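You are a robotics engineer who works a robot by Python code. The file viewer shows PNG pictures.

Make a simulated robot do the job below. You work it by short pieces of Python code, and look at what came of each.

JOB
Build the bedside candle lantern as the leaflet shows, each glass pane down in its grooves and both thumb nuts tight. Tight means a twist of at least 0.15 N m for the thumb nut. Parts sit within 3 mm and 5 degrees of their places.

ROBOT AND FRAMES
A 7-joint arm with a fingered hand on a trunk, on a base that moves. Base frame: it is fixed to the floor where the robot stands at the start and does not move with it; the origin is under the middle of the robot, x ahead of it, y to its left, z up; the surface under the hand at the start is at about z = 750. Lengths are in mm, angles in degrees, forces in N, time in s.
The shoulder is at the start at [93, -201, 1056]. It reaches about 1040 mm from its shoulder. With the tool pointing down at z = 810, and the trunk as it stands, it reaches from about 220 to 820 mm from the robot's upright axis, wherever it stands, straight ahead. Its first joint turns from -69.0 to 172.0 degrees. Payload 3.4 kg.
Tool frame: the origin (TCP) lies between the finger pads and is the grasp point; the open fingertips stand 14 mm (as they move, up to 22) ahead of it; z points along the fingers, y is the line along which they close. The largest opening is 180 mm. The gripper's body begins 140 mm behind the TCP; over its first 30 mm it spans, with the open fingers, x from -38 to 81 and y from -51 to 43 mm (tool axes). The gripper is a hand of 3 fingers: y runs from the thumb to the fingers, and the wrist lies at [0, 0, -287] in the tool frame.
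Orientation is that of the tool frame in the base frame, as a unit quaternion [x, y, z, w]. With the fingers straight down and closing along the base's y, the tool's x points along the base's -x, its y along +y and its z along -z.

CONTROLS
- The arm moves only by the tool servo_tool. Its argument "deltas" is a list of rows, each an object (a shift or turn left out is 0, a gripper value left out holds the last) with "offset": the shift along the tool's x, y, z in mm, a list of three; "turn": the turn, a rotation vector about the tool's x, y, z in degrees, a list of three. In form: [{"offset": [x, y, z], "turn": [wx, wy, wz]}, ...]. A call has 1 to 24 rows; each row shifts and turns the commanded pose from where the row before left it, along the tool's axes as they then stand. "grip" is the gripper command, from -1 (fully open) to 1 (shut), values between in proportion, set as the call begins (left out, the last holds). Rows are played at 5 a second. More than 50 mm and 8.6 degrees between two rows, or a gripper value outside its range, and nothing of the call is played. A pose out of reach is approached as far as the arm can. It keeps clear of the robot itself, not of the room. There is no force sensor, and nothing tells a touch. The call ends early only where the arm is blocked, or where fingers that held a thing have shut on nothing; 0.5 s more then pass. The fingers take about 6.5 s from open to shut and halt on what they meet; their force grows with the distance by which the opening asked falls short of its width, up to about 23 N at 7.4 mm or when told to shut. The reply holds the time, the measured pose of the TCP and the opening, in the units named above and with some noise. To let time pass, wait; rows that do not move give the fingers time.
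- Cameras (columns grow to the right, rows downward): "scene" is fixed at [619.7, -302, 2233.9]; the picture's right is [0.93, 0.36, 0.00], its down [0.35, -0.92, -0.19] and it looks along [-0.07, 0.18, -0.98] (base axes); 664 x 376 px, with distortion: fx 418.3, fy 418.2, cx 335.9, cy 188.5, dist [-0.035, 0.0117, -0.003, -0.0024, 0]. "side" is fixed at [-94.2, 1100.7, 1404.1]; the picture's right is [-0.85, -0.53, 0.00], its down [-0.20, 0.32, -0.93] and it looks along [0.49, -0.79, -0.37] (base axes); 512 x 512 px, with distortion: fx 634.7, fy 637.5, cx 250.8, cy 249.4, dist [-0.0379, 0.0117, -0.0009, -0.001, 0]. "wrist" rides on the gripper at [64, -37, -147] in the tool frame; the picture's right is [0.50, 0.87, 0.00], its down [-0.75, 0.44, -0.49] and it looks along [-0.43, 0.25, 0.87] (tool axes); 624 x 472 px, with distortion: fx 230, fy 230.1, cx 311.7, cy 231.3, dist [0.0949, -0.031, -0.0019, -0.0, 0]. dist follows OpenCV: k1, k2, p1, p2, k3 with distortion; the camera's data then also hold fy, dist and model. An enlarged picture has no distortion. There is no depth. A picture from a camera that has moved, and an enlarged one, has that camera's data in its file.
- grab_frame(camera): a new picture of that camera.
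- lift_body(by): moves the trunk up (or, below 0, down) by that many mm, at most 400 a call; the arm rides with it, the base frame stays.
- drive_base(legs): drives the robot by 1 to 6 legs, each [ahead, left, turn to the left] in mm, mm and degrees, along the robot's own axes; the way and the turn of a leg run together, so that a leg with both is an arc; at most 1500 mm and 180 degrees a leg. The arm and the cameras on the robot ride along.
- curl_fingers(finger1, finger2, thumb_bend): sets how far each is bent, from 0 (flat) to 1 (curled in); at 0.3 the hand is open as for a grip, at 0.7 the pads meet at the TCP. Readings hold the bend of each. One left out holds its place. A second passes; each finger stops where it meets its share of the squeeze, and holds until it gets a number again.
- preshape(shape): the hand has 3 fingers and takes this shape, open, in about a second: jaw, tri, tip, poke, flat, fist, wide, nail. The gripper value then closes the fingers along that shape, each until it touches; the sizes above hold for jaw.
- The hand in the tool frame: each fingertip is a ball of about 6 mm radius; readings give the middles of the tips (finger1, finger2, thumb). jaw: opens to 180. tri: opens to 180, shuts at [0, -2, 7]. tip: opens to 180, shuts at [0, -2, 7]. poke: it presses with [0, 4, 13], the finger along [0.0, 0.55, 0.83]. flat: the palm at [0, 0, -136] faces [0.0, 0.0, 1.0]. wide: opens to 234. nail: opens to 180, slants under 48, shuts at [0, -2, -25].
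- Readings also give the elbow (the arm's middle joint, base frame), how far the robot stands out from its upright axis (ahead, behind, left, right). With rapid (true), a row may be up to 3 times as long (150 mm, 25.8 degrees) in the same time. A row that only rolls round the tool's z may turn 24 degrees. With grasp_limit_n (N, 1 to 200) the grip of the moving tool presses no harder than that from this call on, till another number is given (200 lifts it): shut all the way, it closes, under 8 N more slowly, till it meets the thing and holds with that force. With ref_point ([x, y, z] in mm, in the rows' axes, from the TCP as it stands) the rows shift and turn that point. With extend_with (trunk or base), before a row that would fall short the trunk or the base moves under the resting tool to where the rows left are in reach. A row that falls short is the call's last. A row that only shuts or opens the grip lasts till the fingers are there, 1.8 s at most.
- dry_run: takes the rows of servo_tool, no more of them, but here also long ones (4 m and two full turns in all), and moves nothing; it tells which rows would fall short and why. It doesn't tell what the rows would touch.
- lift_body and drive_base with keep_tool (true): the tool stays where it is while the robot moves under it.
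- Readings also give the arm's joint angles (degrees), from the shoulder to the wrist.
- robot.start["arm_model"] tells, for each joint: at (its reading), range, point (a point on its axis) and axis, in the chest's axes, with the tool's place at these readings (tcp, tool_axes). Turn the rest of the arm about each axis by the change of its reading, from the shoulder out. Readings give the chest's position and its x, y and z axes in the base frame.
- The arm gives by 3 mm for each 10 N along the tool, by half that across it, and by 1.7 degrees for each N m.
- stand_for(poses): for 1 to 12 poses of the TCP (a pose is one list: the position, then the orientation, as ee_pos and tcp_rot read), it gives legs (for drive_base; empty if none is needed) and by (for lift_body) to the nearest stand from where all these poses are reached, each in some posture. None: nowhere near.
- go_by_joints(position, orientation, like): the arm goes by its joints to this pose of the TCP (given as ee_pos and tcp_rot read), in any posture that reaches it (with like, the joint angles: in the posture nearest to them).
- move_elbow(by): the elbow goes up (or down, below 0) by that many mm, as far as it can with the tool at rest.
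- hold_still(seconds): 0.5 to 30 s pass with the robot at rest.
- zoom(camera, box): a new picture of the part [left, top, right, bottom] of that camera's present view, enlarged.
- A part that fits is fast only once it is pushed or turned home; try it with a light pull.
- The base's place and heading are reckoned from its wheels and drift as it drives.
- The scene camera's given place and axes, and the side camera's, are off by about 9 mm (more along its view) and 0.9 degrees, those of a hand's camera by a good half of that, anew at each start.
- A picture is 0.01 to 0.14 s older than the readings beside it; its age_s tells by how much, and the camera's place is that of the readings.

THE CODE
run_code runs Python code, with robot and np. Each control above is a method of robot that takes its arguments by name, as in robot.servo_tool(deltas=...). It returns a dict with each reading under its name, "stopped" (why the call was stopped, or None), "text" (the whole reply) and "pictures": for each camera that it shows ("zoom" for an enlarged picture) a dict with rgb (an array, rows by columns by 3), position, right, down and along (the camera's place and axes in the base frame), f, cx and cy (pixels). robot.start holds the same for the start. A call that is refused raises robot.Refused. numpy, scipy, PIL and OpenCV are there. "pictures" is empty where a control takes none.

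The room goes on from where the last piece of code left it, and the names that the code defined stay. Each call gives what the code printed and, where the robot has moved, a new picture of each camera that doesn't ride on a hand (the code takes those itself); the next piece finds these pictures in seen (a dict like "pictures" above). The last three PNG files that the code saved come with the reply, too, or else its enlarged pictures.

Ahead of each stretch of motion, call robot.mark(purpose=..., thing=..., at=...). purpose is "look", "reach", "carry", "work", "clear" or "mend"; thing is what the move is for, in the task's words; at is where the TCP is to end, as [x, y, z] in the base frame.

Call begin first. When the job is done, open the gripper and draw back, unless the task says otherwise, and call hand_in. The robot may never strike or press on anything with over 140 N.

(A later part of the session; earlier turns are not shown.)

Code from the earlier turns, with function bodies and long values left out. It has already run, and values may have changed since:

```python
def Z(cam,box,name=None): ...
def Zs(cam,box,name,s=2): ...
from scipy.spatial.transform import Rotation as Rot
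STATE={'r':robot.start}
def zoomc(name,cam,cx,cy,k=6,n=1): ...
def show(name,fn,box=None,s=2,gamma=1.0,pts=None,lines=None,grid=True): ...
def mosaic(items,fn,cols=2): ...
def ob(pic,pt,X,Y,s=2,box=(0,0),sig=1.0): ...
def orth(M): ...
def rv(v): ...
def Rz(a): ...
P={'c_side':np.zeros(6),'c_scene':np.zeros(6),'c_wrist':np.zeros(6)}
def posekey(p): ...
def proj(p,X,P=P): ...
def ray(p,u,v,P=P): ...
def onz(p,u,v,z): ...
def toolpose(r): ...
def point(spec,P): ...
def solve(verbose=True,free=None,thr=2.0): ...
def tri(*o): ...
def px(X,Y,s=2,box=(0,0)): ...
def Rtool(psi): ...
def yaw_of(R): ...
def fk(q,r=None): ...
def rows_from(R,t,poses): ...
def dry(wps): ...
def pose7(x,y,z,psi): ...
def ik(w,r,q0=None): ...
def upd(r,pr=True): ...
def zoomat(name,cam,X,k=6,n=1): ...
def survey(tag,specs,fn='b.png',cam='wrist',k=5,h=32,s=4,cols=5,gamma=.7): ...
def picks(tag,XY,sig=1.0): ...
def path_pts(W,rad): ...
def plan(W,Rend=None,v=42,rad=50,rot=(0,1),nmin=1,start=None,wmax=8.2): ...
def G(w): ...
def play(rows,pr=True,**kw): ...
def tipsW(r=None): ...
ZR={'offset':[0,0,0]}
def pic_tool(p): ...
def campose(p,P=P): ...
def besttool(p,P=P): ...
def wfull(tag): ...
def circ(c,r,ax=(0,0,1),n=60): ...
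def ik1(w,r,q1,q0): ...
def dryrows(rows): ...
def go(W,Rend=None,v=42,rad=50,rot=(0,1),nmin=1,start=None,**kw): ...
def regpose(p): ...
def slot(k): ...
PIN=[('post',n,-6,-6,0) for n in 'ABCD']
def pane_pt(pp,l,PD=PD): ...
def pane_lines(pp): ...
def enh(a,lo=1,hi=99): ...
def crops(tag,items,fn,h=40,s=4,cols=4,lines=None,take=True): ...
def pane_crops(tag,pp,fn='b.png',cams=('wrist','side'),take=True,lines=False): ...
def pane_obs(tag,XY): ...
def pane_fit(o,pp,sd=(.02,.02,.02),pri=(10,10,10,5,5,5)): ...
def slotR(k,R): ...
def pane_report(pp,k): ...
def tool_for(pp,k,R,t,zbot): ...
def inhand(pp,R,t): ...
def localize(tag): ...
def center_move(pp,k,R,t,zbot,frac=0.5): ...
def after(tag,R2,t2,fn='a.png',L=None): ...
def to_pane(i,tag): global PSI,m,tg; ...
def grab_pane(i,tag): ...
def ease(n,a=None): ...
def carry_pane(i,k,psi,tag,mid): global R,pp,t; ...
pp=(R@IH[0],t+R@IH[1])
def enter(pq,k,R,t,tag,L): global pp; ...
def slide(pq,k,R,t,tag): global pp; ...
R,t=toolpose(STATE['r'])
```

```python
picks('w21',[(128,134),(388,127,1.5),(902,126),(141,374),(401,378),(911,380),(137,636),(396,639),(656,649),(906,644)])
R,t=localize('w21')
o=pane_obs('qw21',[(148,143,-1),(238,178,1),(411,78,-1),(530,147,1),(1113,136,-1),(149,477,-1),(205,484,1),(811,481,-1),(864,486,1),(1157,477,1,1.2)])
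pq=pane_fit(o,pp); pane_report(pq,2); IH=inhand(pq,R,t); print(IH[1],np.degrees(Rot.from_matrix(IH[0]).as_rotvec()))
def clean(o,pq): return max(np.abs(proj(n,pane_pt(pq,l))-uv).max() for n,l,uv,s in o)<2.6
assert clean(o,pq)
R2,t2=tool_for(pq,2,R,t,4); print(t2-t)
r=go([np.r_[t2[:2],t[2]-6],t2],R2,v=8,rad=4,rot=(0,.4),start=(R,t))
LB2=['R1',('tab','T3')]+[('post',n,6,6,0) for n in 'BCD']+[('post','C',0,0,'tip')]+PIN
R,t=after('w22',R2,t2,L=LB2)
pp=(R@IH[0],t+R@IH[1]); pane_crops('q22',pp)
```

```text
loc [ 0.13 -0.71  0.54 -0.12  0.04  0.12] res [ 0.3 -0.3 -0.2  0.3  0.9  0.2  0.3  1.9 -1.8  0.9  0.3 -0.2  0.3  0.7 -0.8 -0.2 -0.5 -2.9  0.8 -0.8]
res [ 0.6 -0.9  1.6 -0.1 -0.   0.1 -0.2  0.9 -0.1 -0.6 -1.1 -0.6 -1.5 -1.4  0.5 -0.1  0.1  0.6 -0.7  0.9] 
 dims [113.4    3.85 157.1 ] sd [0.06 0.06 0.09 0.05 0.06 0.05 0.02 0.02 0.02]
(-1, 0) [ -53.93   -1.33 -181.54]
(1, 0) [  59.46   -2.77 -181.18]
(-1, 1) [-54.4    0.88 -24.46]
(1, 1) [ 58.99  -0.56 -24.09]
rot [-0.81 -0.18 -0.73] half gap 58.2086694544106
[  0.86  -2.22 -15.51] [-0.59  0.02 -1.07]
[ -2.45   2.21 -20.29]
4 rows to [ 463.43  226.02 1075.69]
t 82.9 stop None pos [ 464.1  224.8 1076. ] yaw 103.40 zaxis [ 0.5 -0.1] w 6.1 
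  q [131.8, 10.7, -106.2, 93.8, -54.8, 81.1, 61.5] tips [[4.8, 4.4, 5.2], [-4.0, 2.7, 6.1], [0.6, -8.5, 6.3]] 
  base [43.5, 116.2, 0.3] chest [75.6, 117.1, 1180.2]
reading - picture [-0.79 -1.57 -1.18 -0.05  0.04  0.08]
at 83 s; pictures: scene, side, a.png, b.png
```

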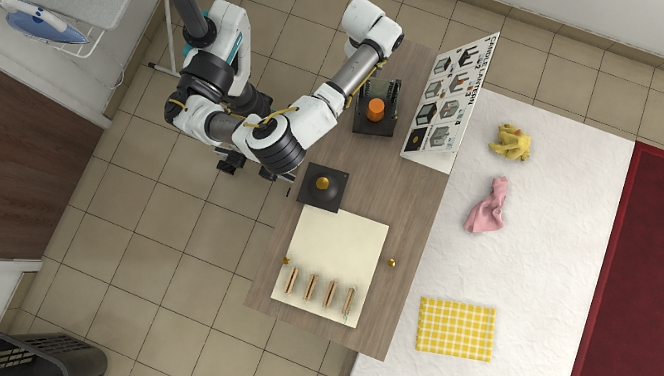

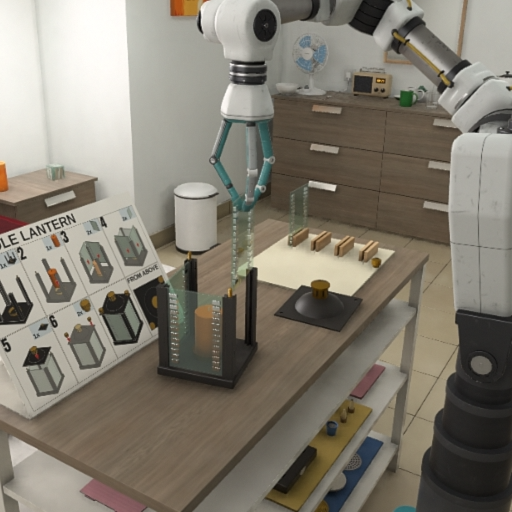

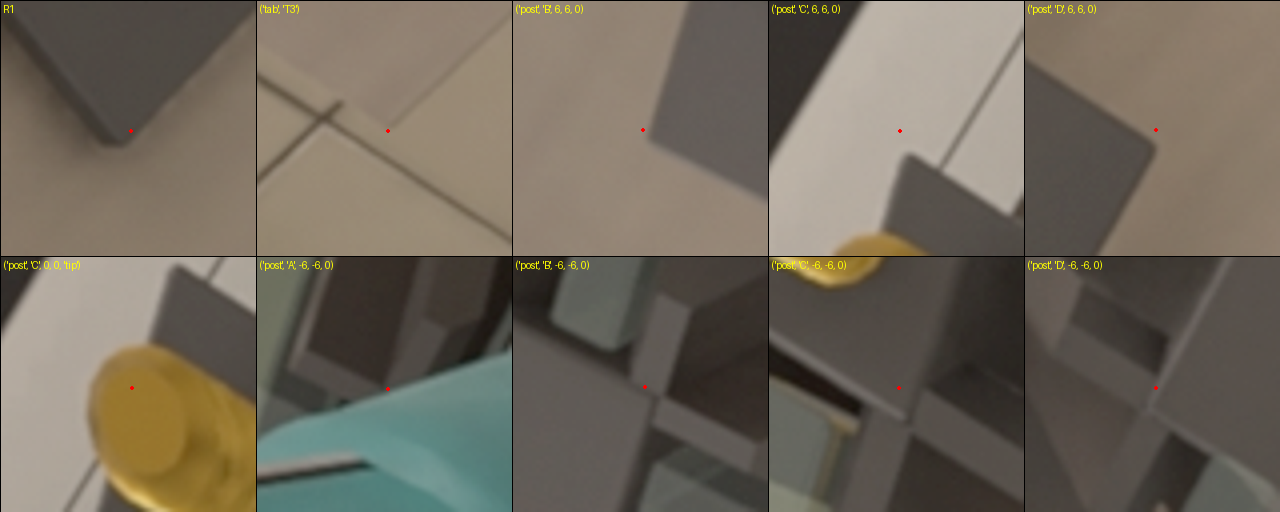

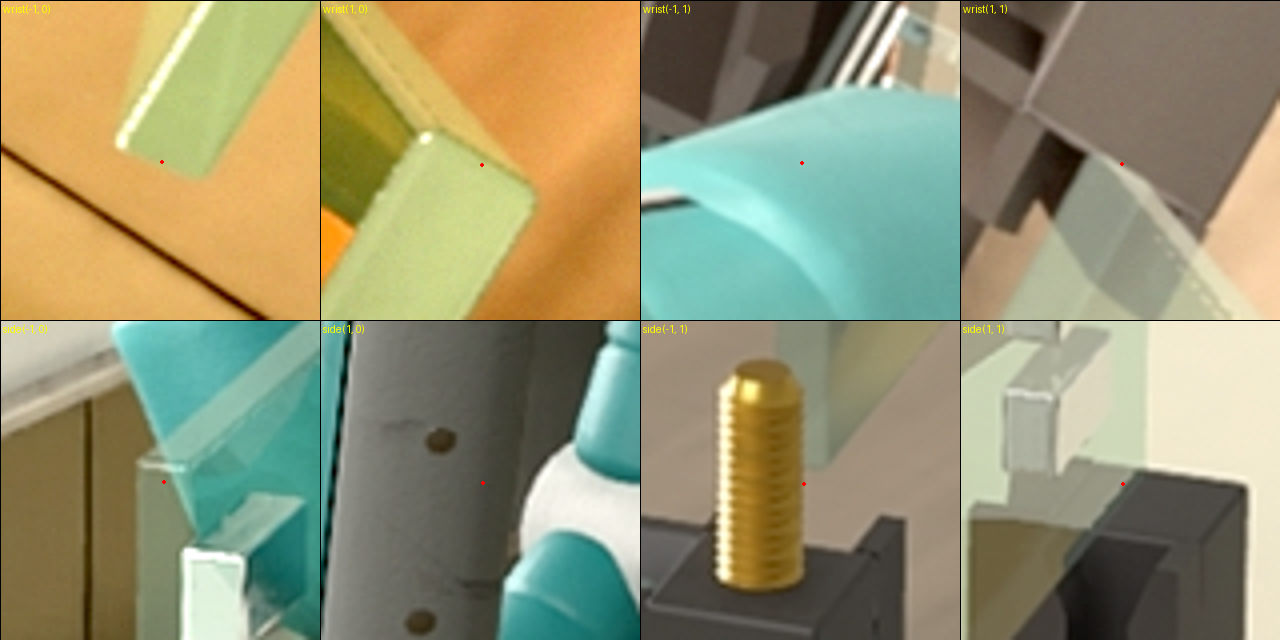

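```python
picks('w22',[(121,149),(386,131,1.5),(646,140),(906,150),(1159,148),(142,421),(655,397),(910,424),(1153,410)])
R,t=localize('w22'); print(t-t2)
o=pane_obs('q22',[(112,148,-1),(202,182,1),(424,126,-1),(541,195,1),(1092,150,-1),(137,462,-1),(192,469,1),(828,470,1),(1146,464,1,1.2)])
pq=pane_fit(o,pp); pane_report(pq,2); IH=inhand(pq,R,t); print(IH[1],np.degrees(Rot.from_matrix(IH[0]).as_rotvec()))
assert clean(o,pq)
enter(pq,2,R,t,'23',LB2)
```

```text
loc [-0.56 -1.17 -0.77 -0.07  0.06  0.15] res [ 0.1 -0.2 -0.  -0.1  1.1  0.6  0.9  2.3 -1.4  0.7  0.2 -1.  -0.7  0.6 -0.6 -2.7  0.4 -0.5]
[ 0.89 -0.81  0.72]
res [ 0.6 -0.8  1.6  0.3 -0.3 -0.   0.   0.9  0.2 -0.9 -1.3 -0.6 -1.5 -1.   0.5 -0.  -0.6  1.9] 
 dims [113.4    3.85 157.1 ] sd [0.06 0.06 0.1  0.06 0.06 0.06 0.02 0.02 0.02]
(-1, 0) [ -55.7    -0.59 -161.73]
(1, 0) [  57.7    -0.92 -162.17]
(-1, 1) [-55.09  -0.11  -4.64]
(1, 1) [58.3  -0.44 -5.07]
rot [-0.18  0.22 -0.17] half gap 58.2086694544106
[  0.93  -2.27 -15.65] [-0.62 -0.01 -1.09]
t 84.2 stop None pos [ 463.8  224.9 1064.5] yaw 103.33 zaxis [0.88 0.18] w 6.1 
  q [131.1, 10.7, -106.6, 94.9, -55.9, 79.6, 62.4] tips [[4.8, 4.4, 5.2], [-4.0, 2.7, 6.1], [0.6, -8.5, 6.3]] 
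  base [43.5, 116.2, 0.3] chest [75.5, 117.1, 1180.2]
reading - picture [ 0.06 -1.88 -0.85 -0.01 -0.03 -0.04]
at 84 s; pictures: scene, side, a.png, b.png
```

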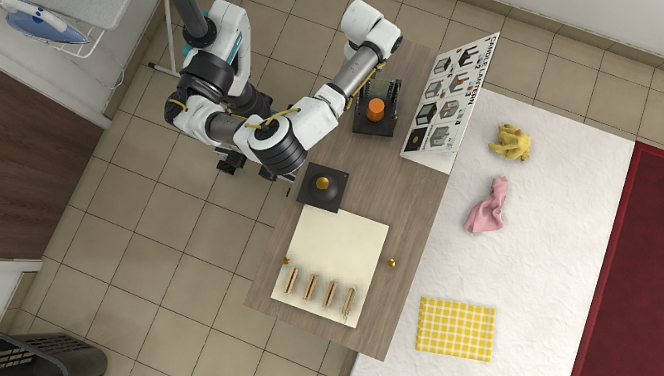

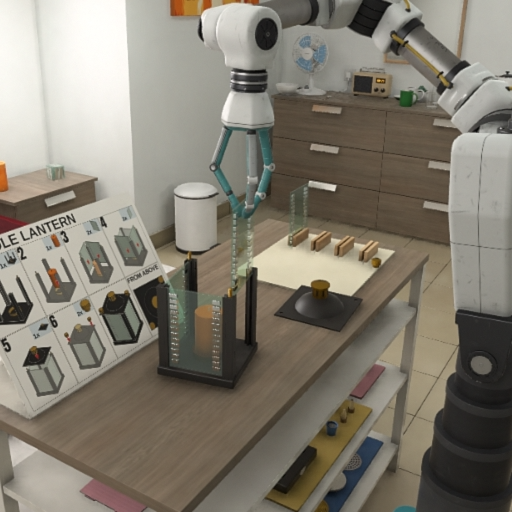

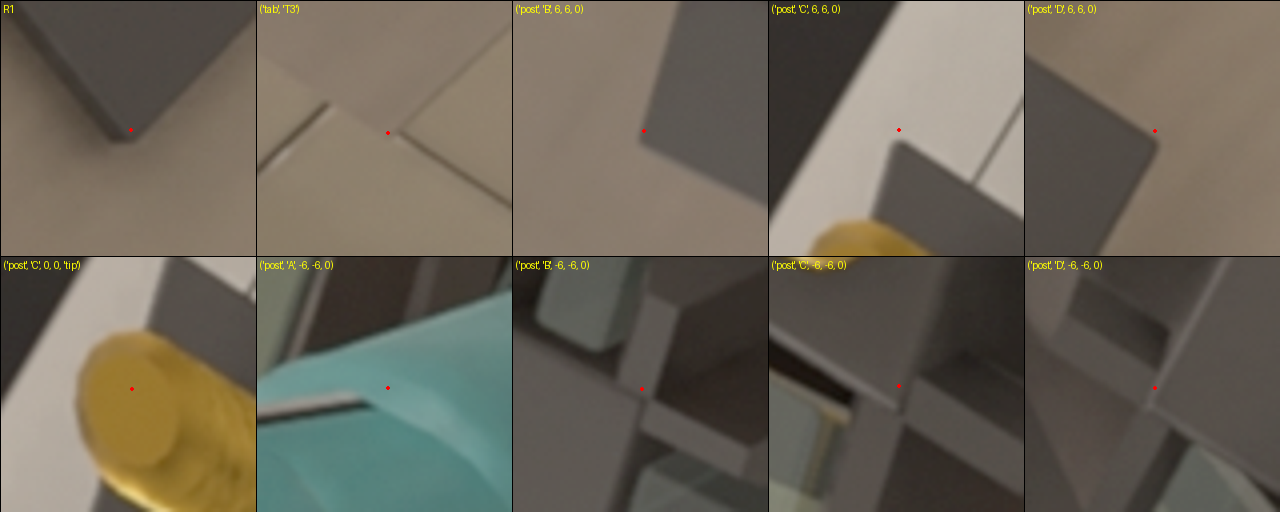

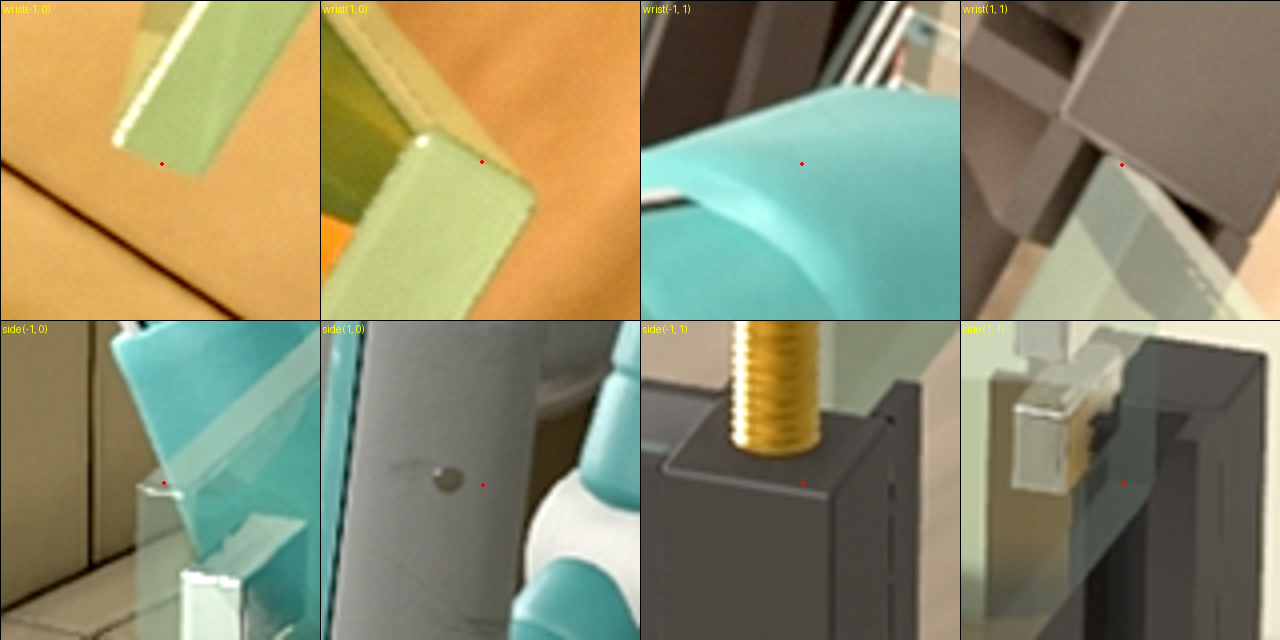

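```python
picks('w23',[(131,143),(391,138,1.5),(637,142),(897,137),(1162,143),(131,411),(641,397),(901,416),(1151,407)])
R,t=localize('w23')
o=pane_obs('q23',[(109,145,-1),(199,179,1),(421,128,-1),(540,197,1),(1107,154,-1),(136,488,-1),(189,495,1)])
pq=pane_fit(o,pp); pane_report(pq,2); IH=inhand(pq,R,t); print(IH[1],np.degrees(Rot.from_matrix(IH[0]).as_rotvec()))
assert clean(o,pq)
slide(pq,2,R,t,'24')
```

```text
loc [ 0.25 -1.06 -0.79 -0.05 -0.02  0.13] res [ 0.2 -0.2 -0.8 -0.   1.3  0.3  0.4  2.4 -2.1  1.2  0.1 -1.  -0.1  1.1 -0.6 -3.5  0.7 -0.9]
res [ 0.4 -1.5  1.3 -0.3 -0.2  0.1 -0.5  1.  -0.1  0.1 -0.7 -0.8 -0.3 -1. ] 
 dims [113.41   3.85 157.1 ] sd [0.06 0.06 0.13 0.09 0.08 0.06 0.02 0.02 0.02]
(-1, 0) [ -56.34   -0.43 -149.75]
(1, 0) [  57.06   -0.59 -149.95]
(-1, 1) [-56.06  -0.23   7.35]
(1, 1) [57.34 -0.39  7.15]
rot [-0.07  0.1  -0.08] half gap 58.2086694544106
[  0.82  -2.34 -15.38] [-0.94  0.04 -0.99]
[  -0.57    0.25 -151.45]
13 rows to [463.41 225.97 913.11]
t 87.3 stop None pos [462.4 225.4 911.2] yaw 103.33 zaxis [0.88 0.18] w 5.9 
  q [120.9, 7.4, -115.4, 100.3, -67.4, 65.8, 68.9] tips [[5.0, 3.2, 5.6], [-4.0, 2.7, 6.1], [0.6, -8.5, 6.3]] 
  base [43.6, 116.2, 0.3] chest [75.8, 117.2, 1180.0]
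reading - picture [ 0.04 -1.79 -2.94  0.06  0.02 -0.05]
at 87 s; pictures: scene, side, a.png, b.png
```

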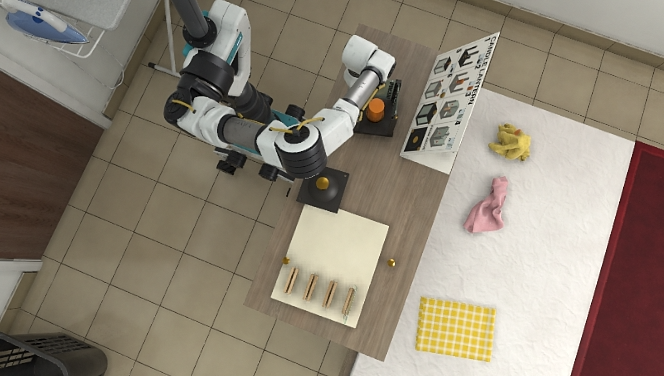

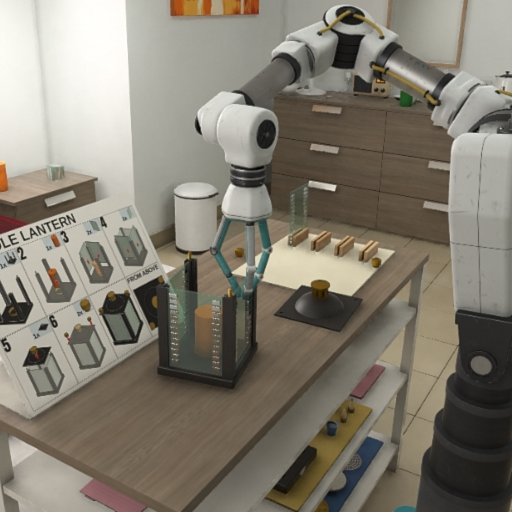

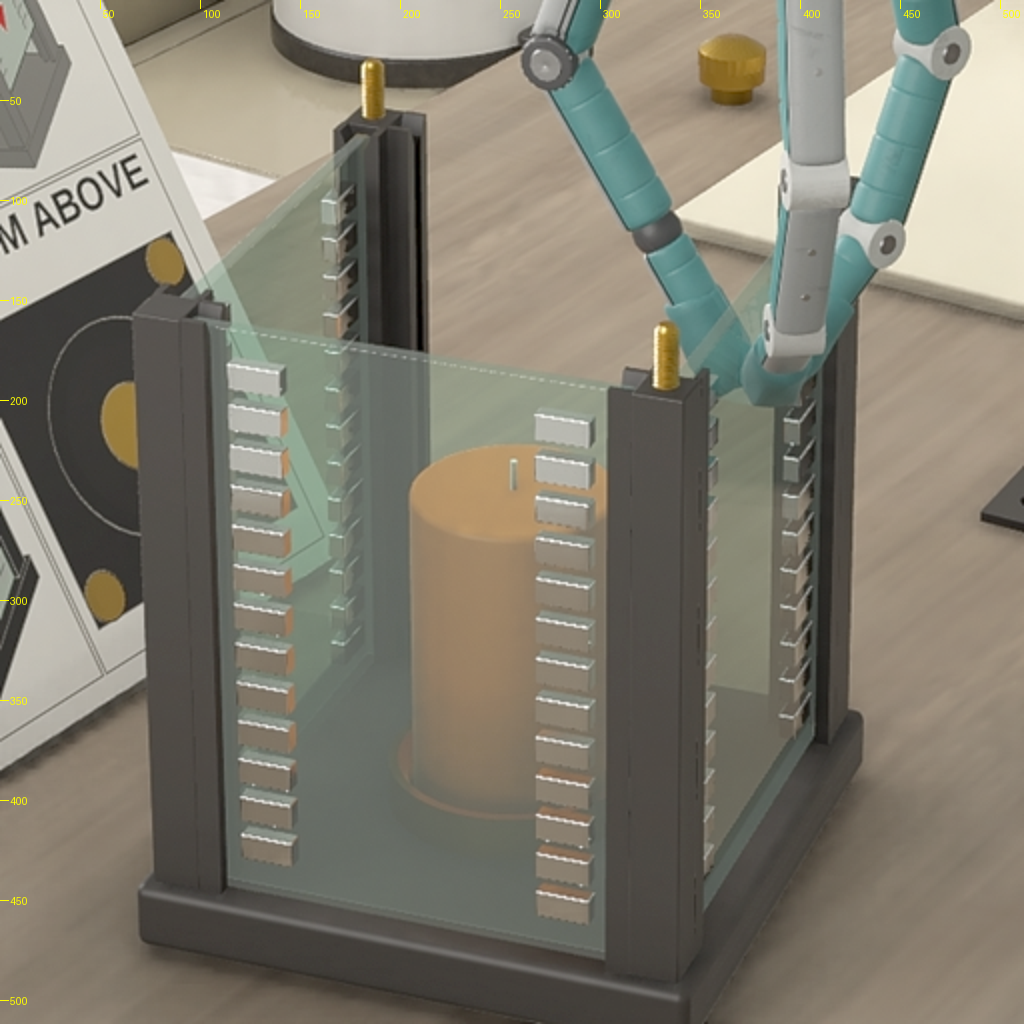

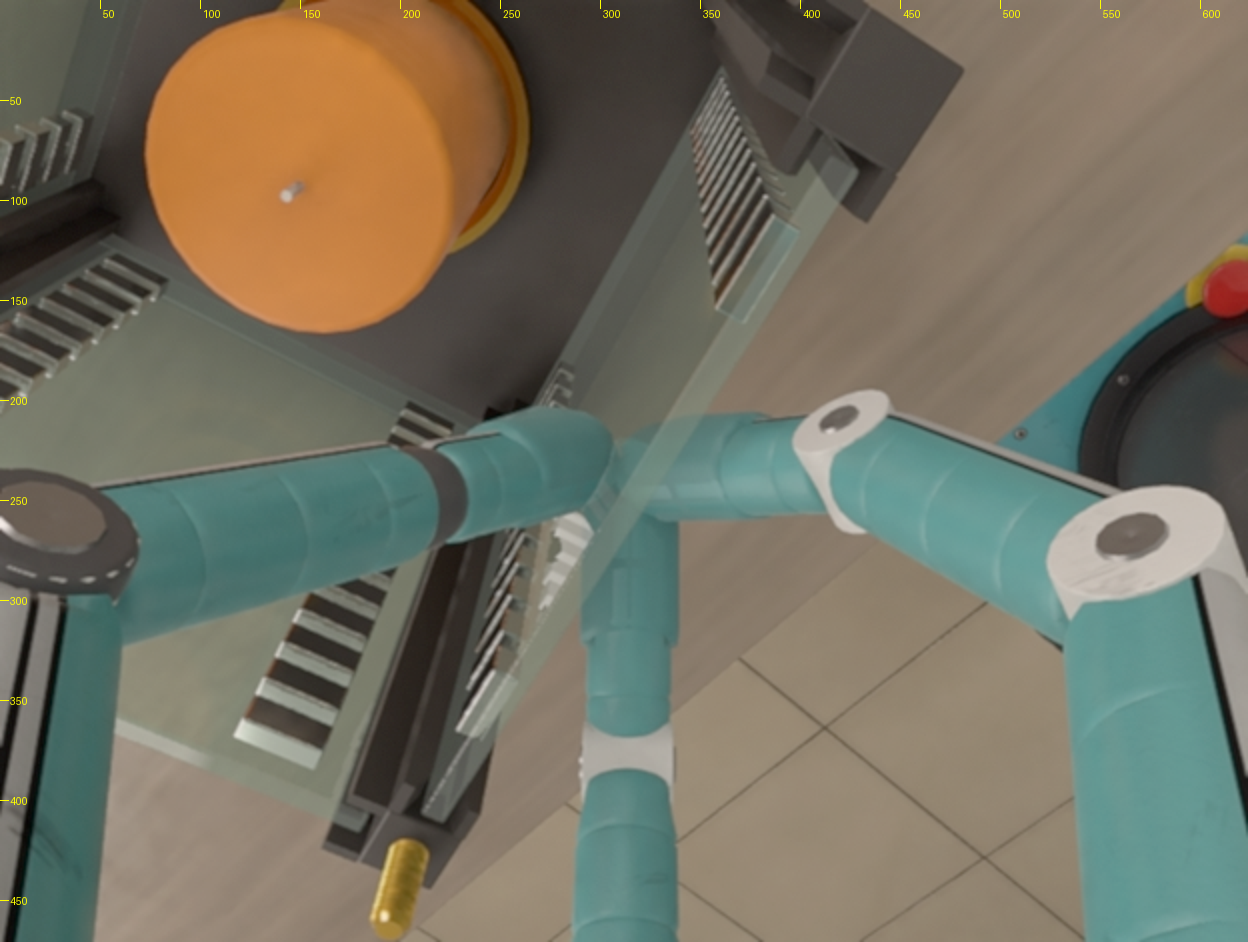

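```python
R,t=toolpose(STATE['r'])
robot.mark(purpose="clear",thing="glass pane 3",at=[float(t[0]),float(t[1]),985.])
r=play([ZR],grip=G(38))
to_pane(4,'w25')
zoomat('t25','scene',np.r_[P['base'][:2],860],5.3,3); show('t25','a.png',gamma=.7)
```

```text
t 88.6 stop None pos [462.  225.1 910.9] yaw 103.33 zaxis [0.88 0.18] w 39.6 
  q [120.9, 7.4, -115.4, 100.4, -67.5, 65.8, 69.0] tips [[21.4, 12.2, 6.3], [-21.1, 13.1, 6.9], [-0.4, -24.5, 7.6]] 
  base [43.5, 116.2, 0.3] chest [75.6, 117.2, 1180.0]
20 rows to [ 686.34 -410.66  940.  ]
t 93.8 stop None pos [ 685.  -408.5  940.7] yaw 92.43 zaxis [0.16 0.  ] w 39.2 
  q [114.7, 55.3, -120.3, 50.3, -72.9, 86.3, -11.0] tips [[21.9, 13.0, 7.4], [-21.1, 13.1, 6.9], [-0.4, -24.5, 7.6]] 
  base [43.6, 116.2, 0.3] chest [74.7, 111.2, 1179.8]
reading - picture [-0.4  -1.43 -1.91 -0.06 -0.08 -0.04]
at 94 s; pictures: scene, side, b.png, a.png
```

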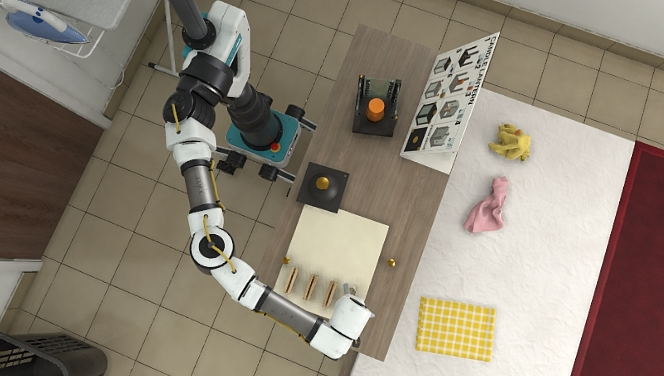

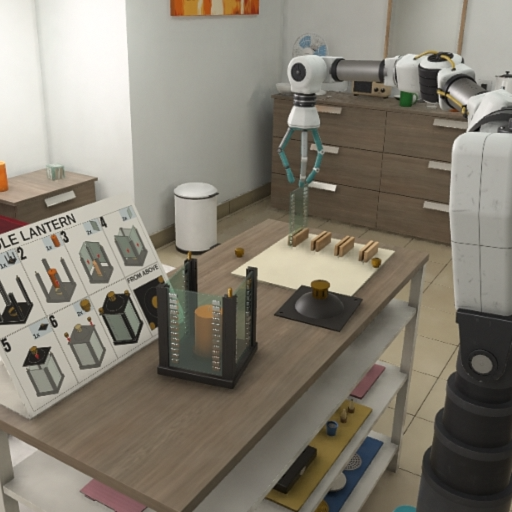

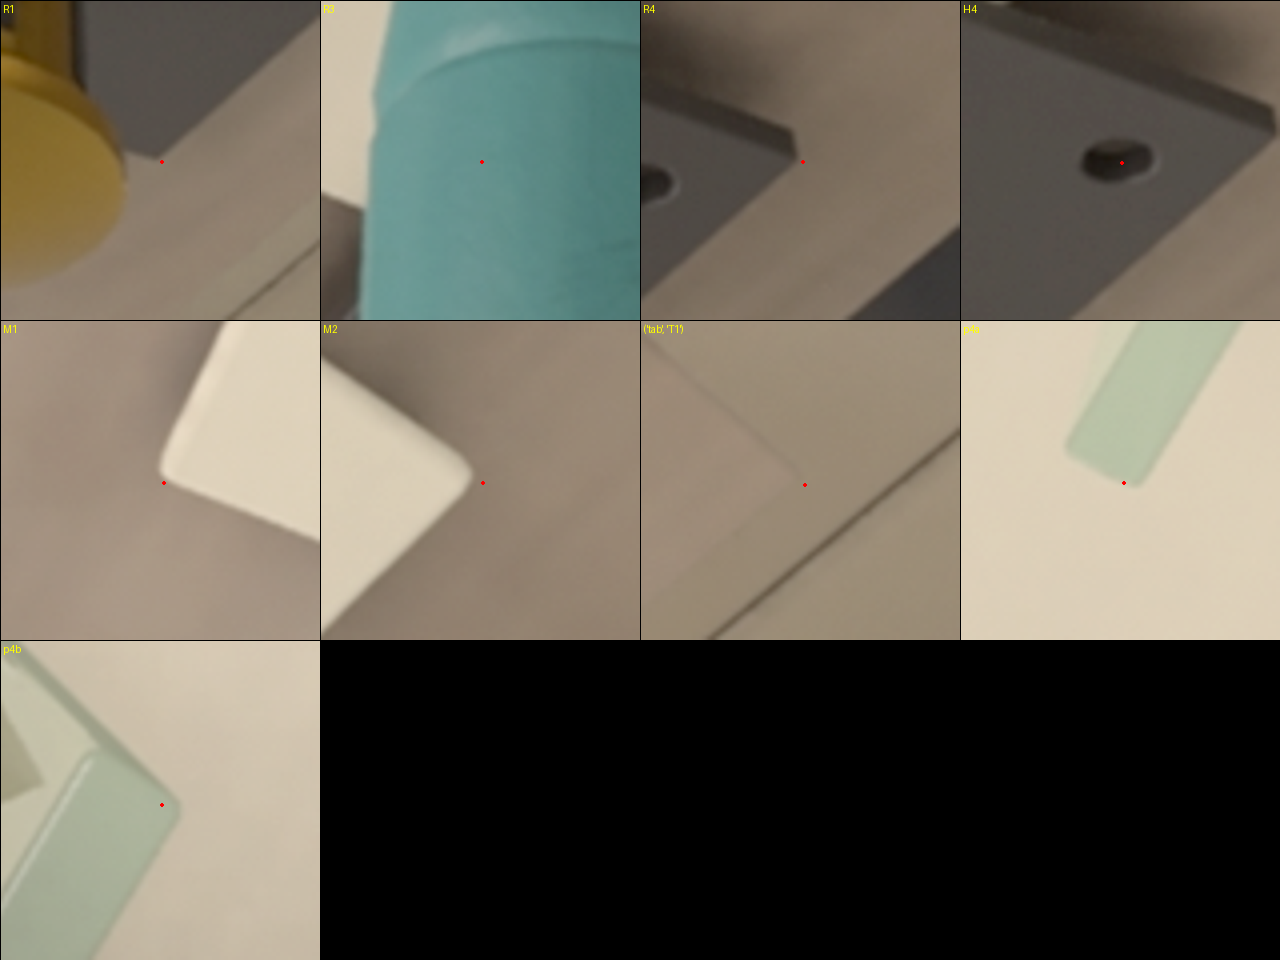

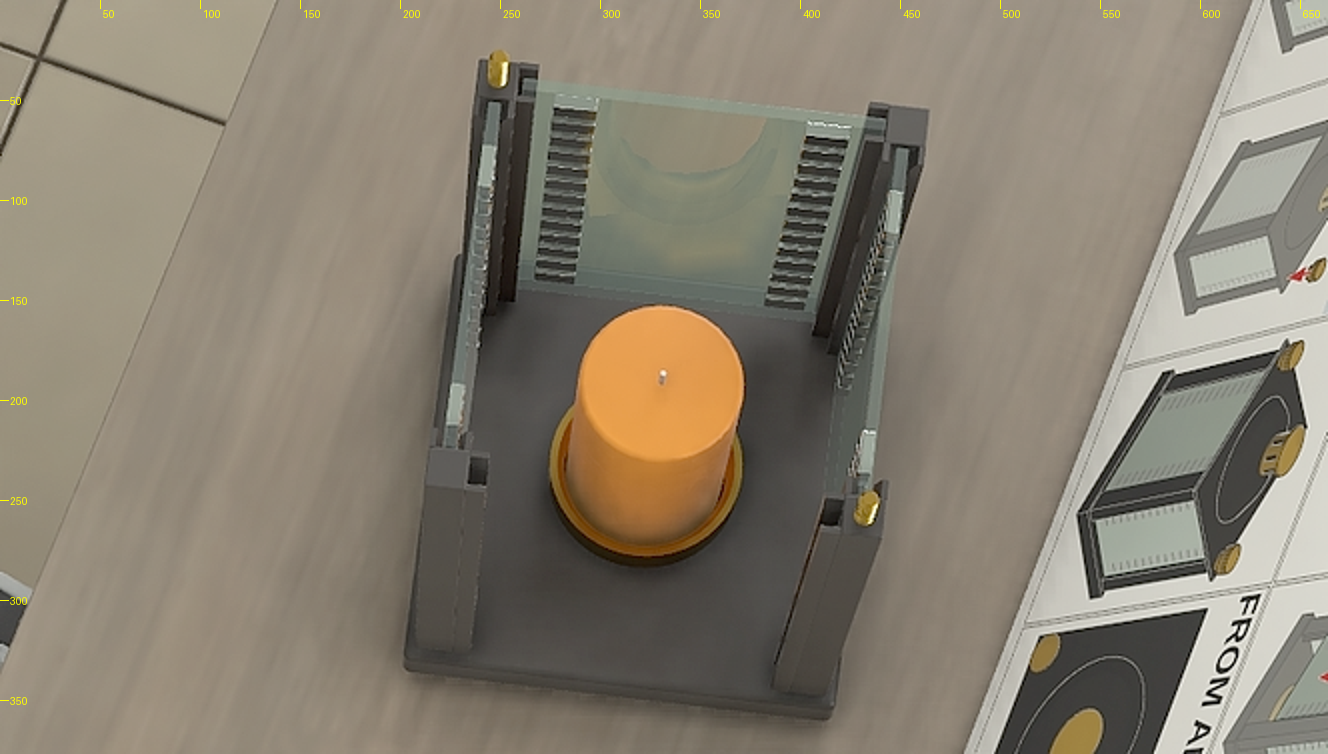

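```python
picks('w25',[(158,160),(798,159),(1118,161),(156,477,3),(479,474,4),(803,475,2),(1100,469),(137,774)])
Rg,tgp=grab_pane(4,'w25')
```

```text
rms 0.6871123811348623
[ 684.05 -405.93  941.61] [-51.79  -4.3   25.34] [61.74 -4.59 25.4 ] 113.5325719077054
92.56321069904389
4 rows to [ 686.57 -410.79  901.5 ]
t 95.1 stop None pos [ 687.4 -414.2  903.4] yaw 92.43 zaxis [0.16 0.  ] w 39.2 
  q [110.3, 55.2, -119.8, 49.0, -72.4, 82.8, -12.0] tips [[21.9, 13.0, 7.4], [-21.1, 13.1, 6.9], [-0.4, -24.5, 7.6]] 
  base [43.5, 116.2, 0.3] chest [74.8, 111.1, 1179.8]
t 97.4 stop None pos [ 688.6 -413.5  900.5] yaw 92.43 zaxis [0.16 0.  ] w 4.3 
  q [110.3, 55.2, -119.8, 49.0, -72.4, 82.8, -12.0] tips [[5.3, 4.4, 6.3], [-3.4, 3.6, 7.7], [0.2, -6.7, 6.4]] 
  base [43.5, 116.2, 0.3] chest [75.0, 111.0, 1179.8]
reading - picture [ 0.57 -1.8  -2.63 -0.11 -0.18  0.04]
at 97 s; pictures: scene, side, a.png
```

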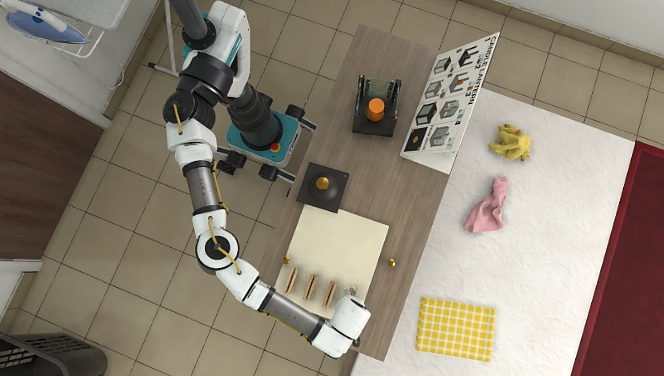

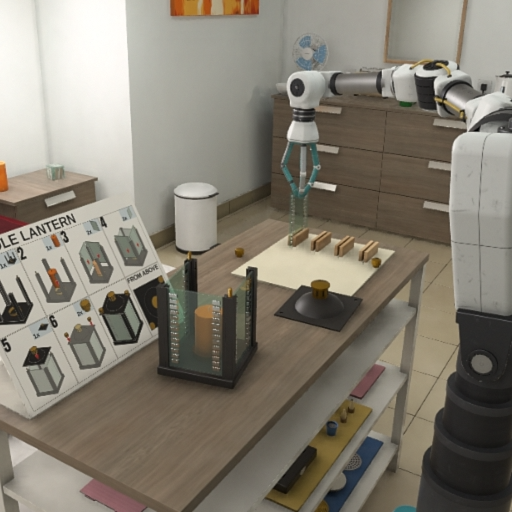

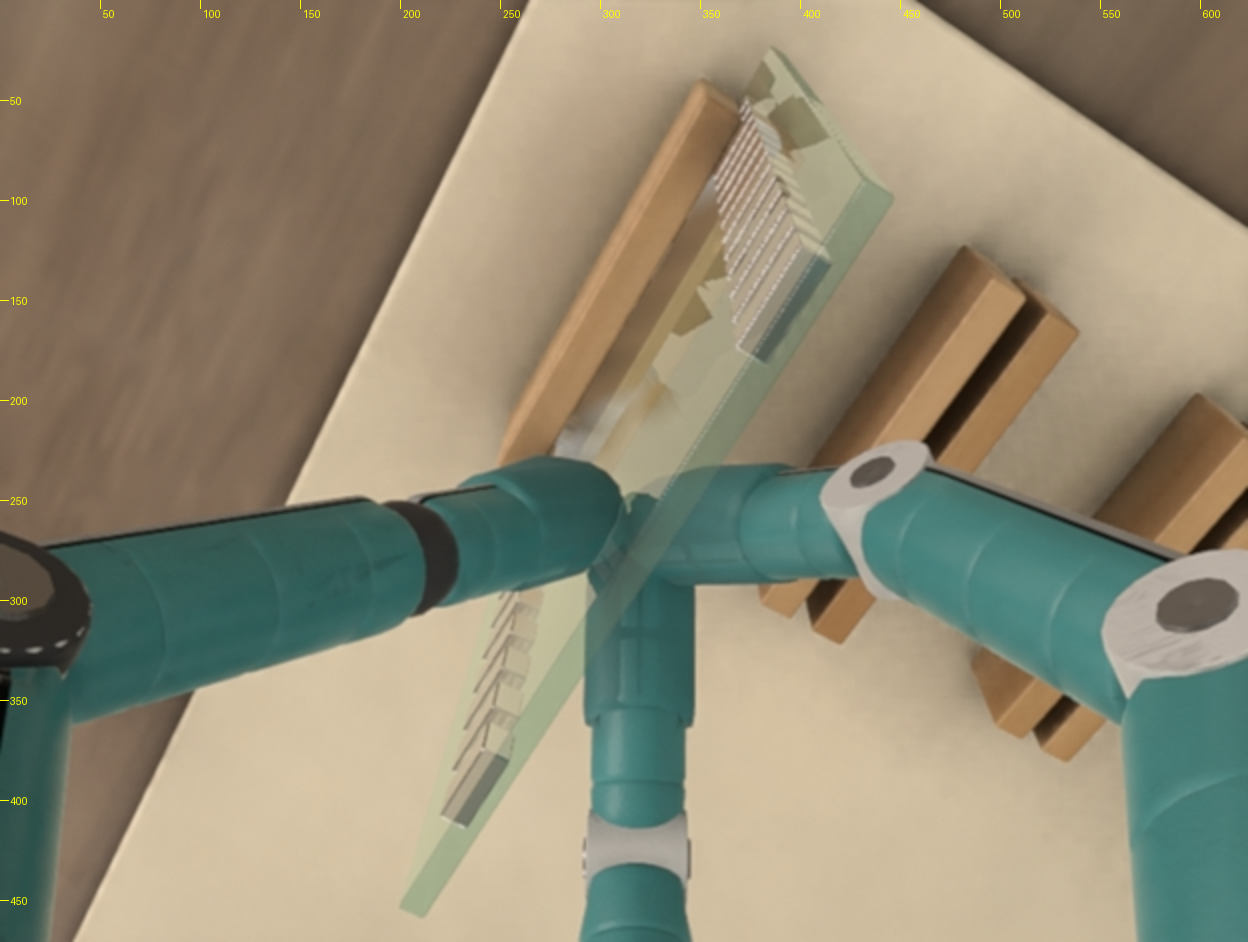

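```python
carry_pane(4,3,180+P['base'][2]-1,'w26',[590,0,1115])
```

```text
22 rows to [ 544.37  176.99 1097.  ]
t 102.9 stop None pos [ 543.7  172.7 1099.2] yaw -166.33 zaxis [0. 0.] w 4.3 
  q [124.8, 16.2, -100.8, 83.2, -61.7, 91.8, -39.0] tips [[3.8, 4.8, 5.9], [-3.4, 3.6, 7.7], [0.2, -6.7, 6.4]] 
  base [43.5, 116.1, 0.3] chest [75.4, 117.1, 1179.9]
reading - picture [-0.54 -1.25  0.58 -0.03  0.06  0.01]
at 103 s; pictures: scene, side, a.png, b.png, c.png
```

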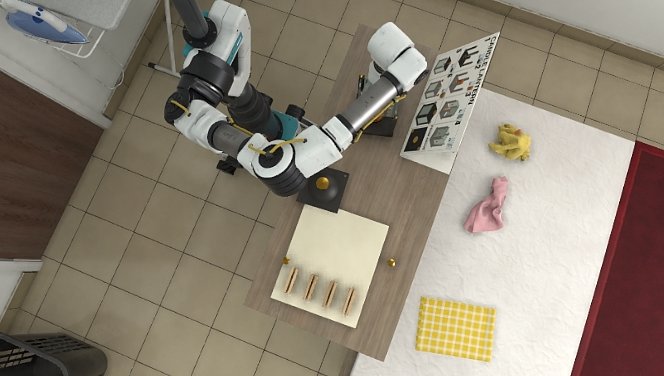

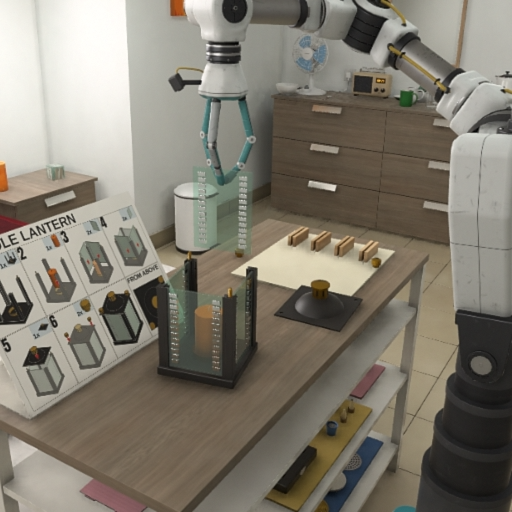

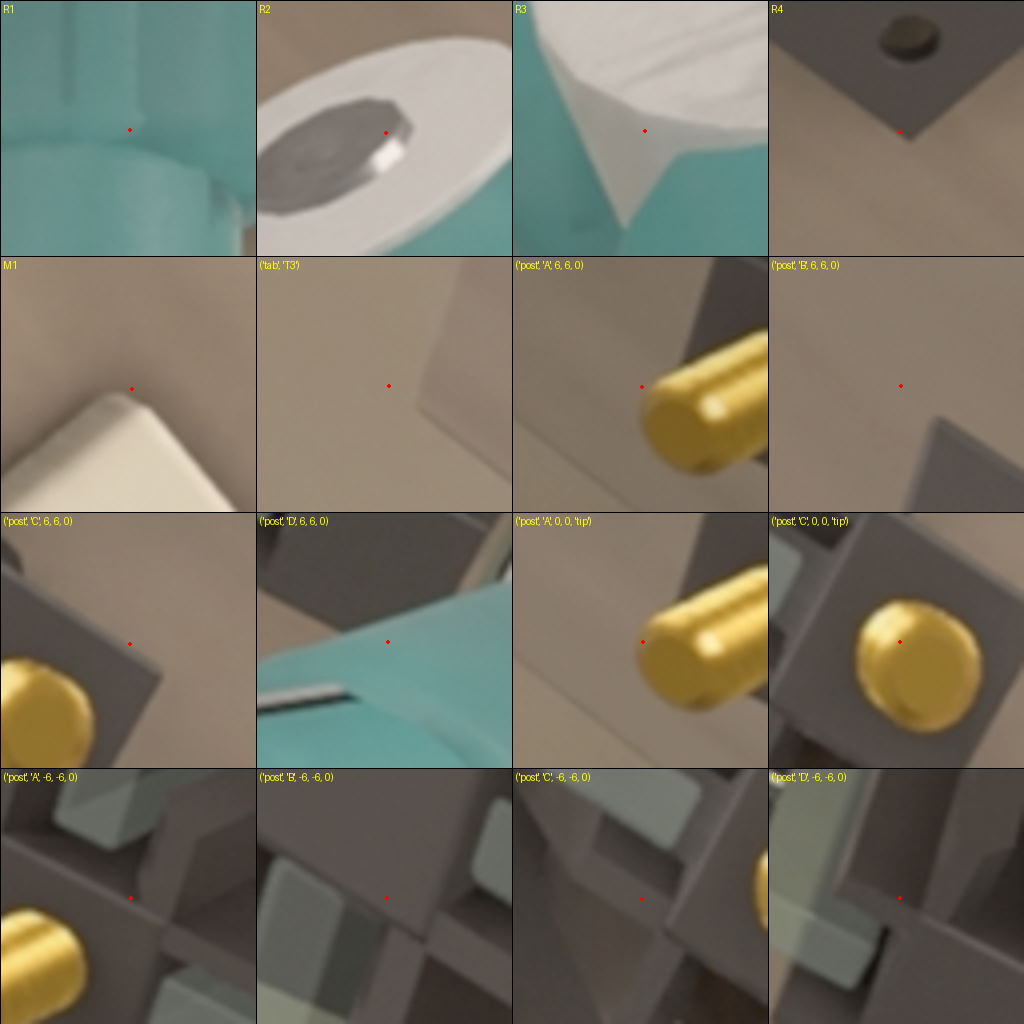

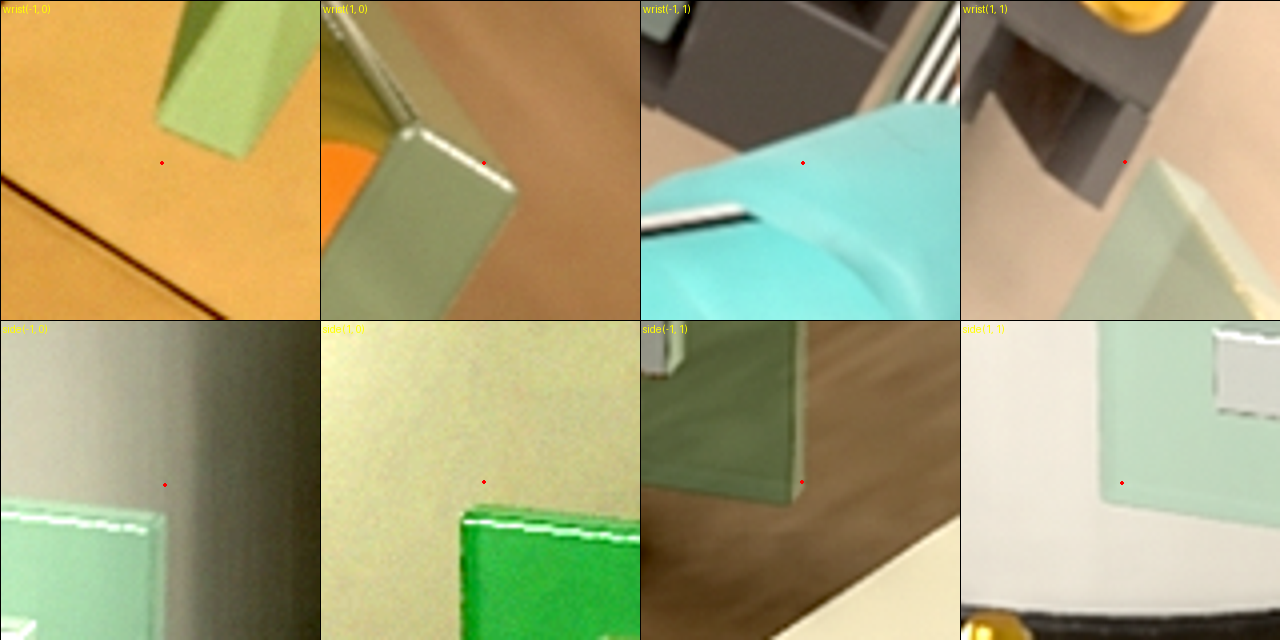

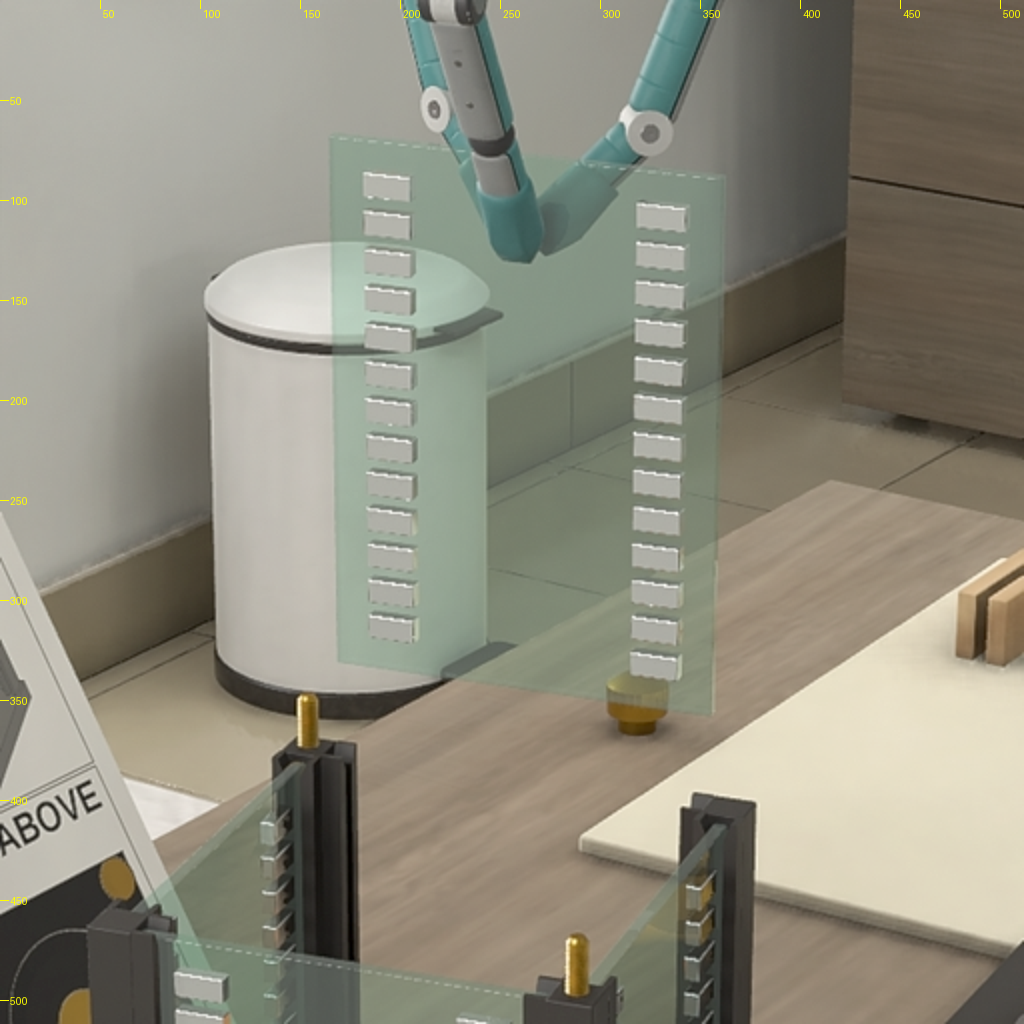

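```python
picks('w26',[(909,141),(146,404,3),(416,408,1.5),(936,413),(164,675),(672,666),(933,674),(165,924),(424,938),(664,928),(913,917)])
R,t=localize('w26')
o=pane_obs('qw26',[(154,124,-1),(243,160,1),(408,123,-1),(522,190,1),(1153,154,-1),(149,532,-1),(166,513,1),(461,520,-1),(477,504,1),(790,506,-1),(804,485,1),(1101,501,-1)])
pq=pane_fit(o,pp); pane_report(pq,3); IH=inhand(pq,R,t); print(IH[1],np.degrees(Rot.from_matrix(IH[0]).as_rotvec()))
assert clean(o,pq)
R2,t2=tool_for(pq,3,R,t,4); print(t2-t)
r=go([np.r_[t2[:2],t[2]-7],t2],R2,v=8,rad=4,rot=(0,.4),start=(R,t))
LB3=['R4',('tab','T3')]+[('post',n,6,6,0) for n in 'BC']+[('post',n,0,0,'tip') for n in 'AC']+PIN
R,t=after('w27',R2,t2,L=LB3)
pp=(R@IH[0],t+R@IH[1]); pane_crops('q27',pp)
```

```text
loc [-0.22  0.62 -0.   -0.01  0.05  0.04] res [ 0.4  0.3 -0.1  0.2 -0.1 -0.8  0.5  2.2 -1.7 -0.4  0.5  0.2 -1.  -0.3 -1.2 -0.6 -0.4 -1.4  1.2  0.   2.7  0.6]
res [ 0.  -1.   0.8 -0.2 -0.8 -0.2 -0.2  1.   0.2  1.3 -0.  -1.8 -0.5  0.2 -0.8 -1.1  0.4  0.1 -0.9 -0.1 -0.5  0.8  0.5  0.9] 
 dims [113.41   3.85 157.1 ] sd [0.06 0.07 0.08 0.07 0.04 0.07 0.02 0.02 0.02]
(-1, 0) [ -57.95    3.18 -181.76]
(1, 0) [  55.44    3.02 -182.63]
(-1, 1) [-56.74   6.79 -24.71]
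(1, 1) [ 56.65   6.64 -25.58]
rot [-1.32  0.44 -0.07] half gap 58.2086694544106
[ -0.28  -1.66 -13.7 ] [-1.33  0.44 -0.77]
[  0.26   3.59 -21.13]
4 rows to [ 544.27  178.16 1077.49]
t 104.1 stop None pos [ 545.3  177.9 1077.1] yaw -166.79 zaxis [-0.61  1.31] w 4.3 
  q [122.6, 16.8, -101.0, 84.4, -62.5, 89.4, -38.2] tips [[3.8, 4.8, 5.9], [-3.4, 3.6, 7.7], [0.2, -6.7, 6.4]] 
  base [43.5, 116.2, 0.3] chest [75.6, 117.0, 1179.8]
reading - picture [-1.57 -0.5  -0.79 -0.08 -0.09  0.  ]
at 104 s; pictures: scene, side, a.png, b.png
```

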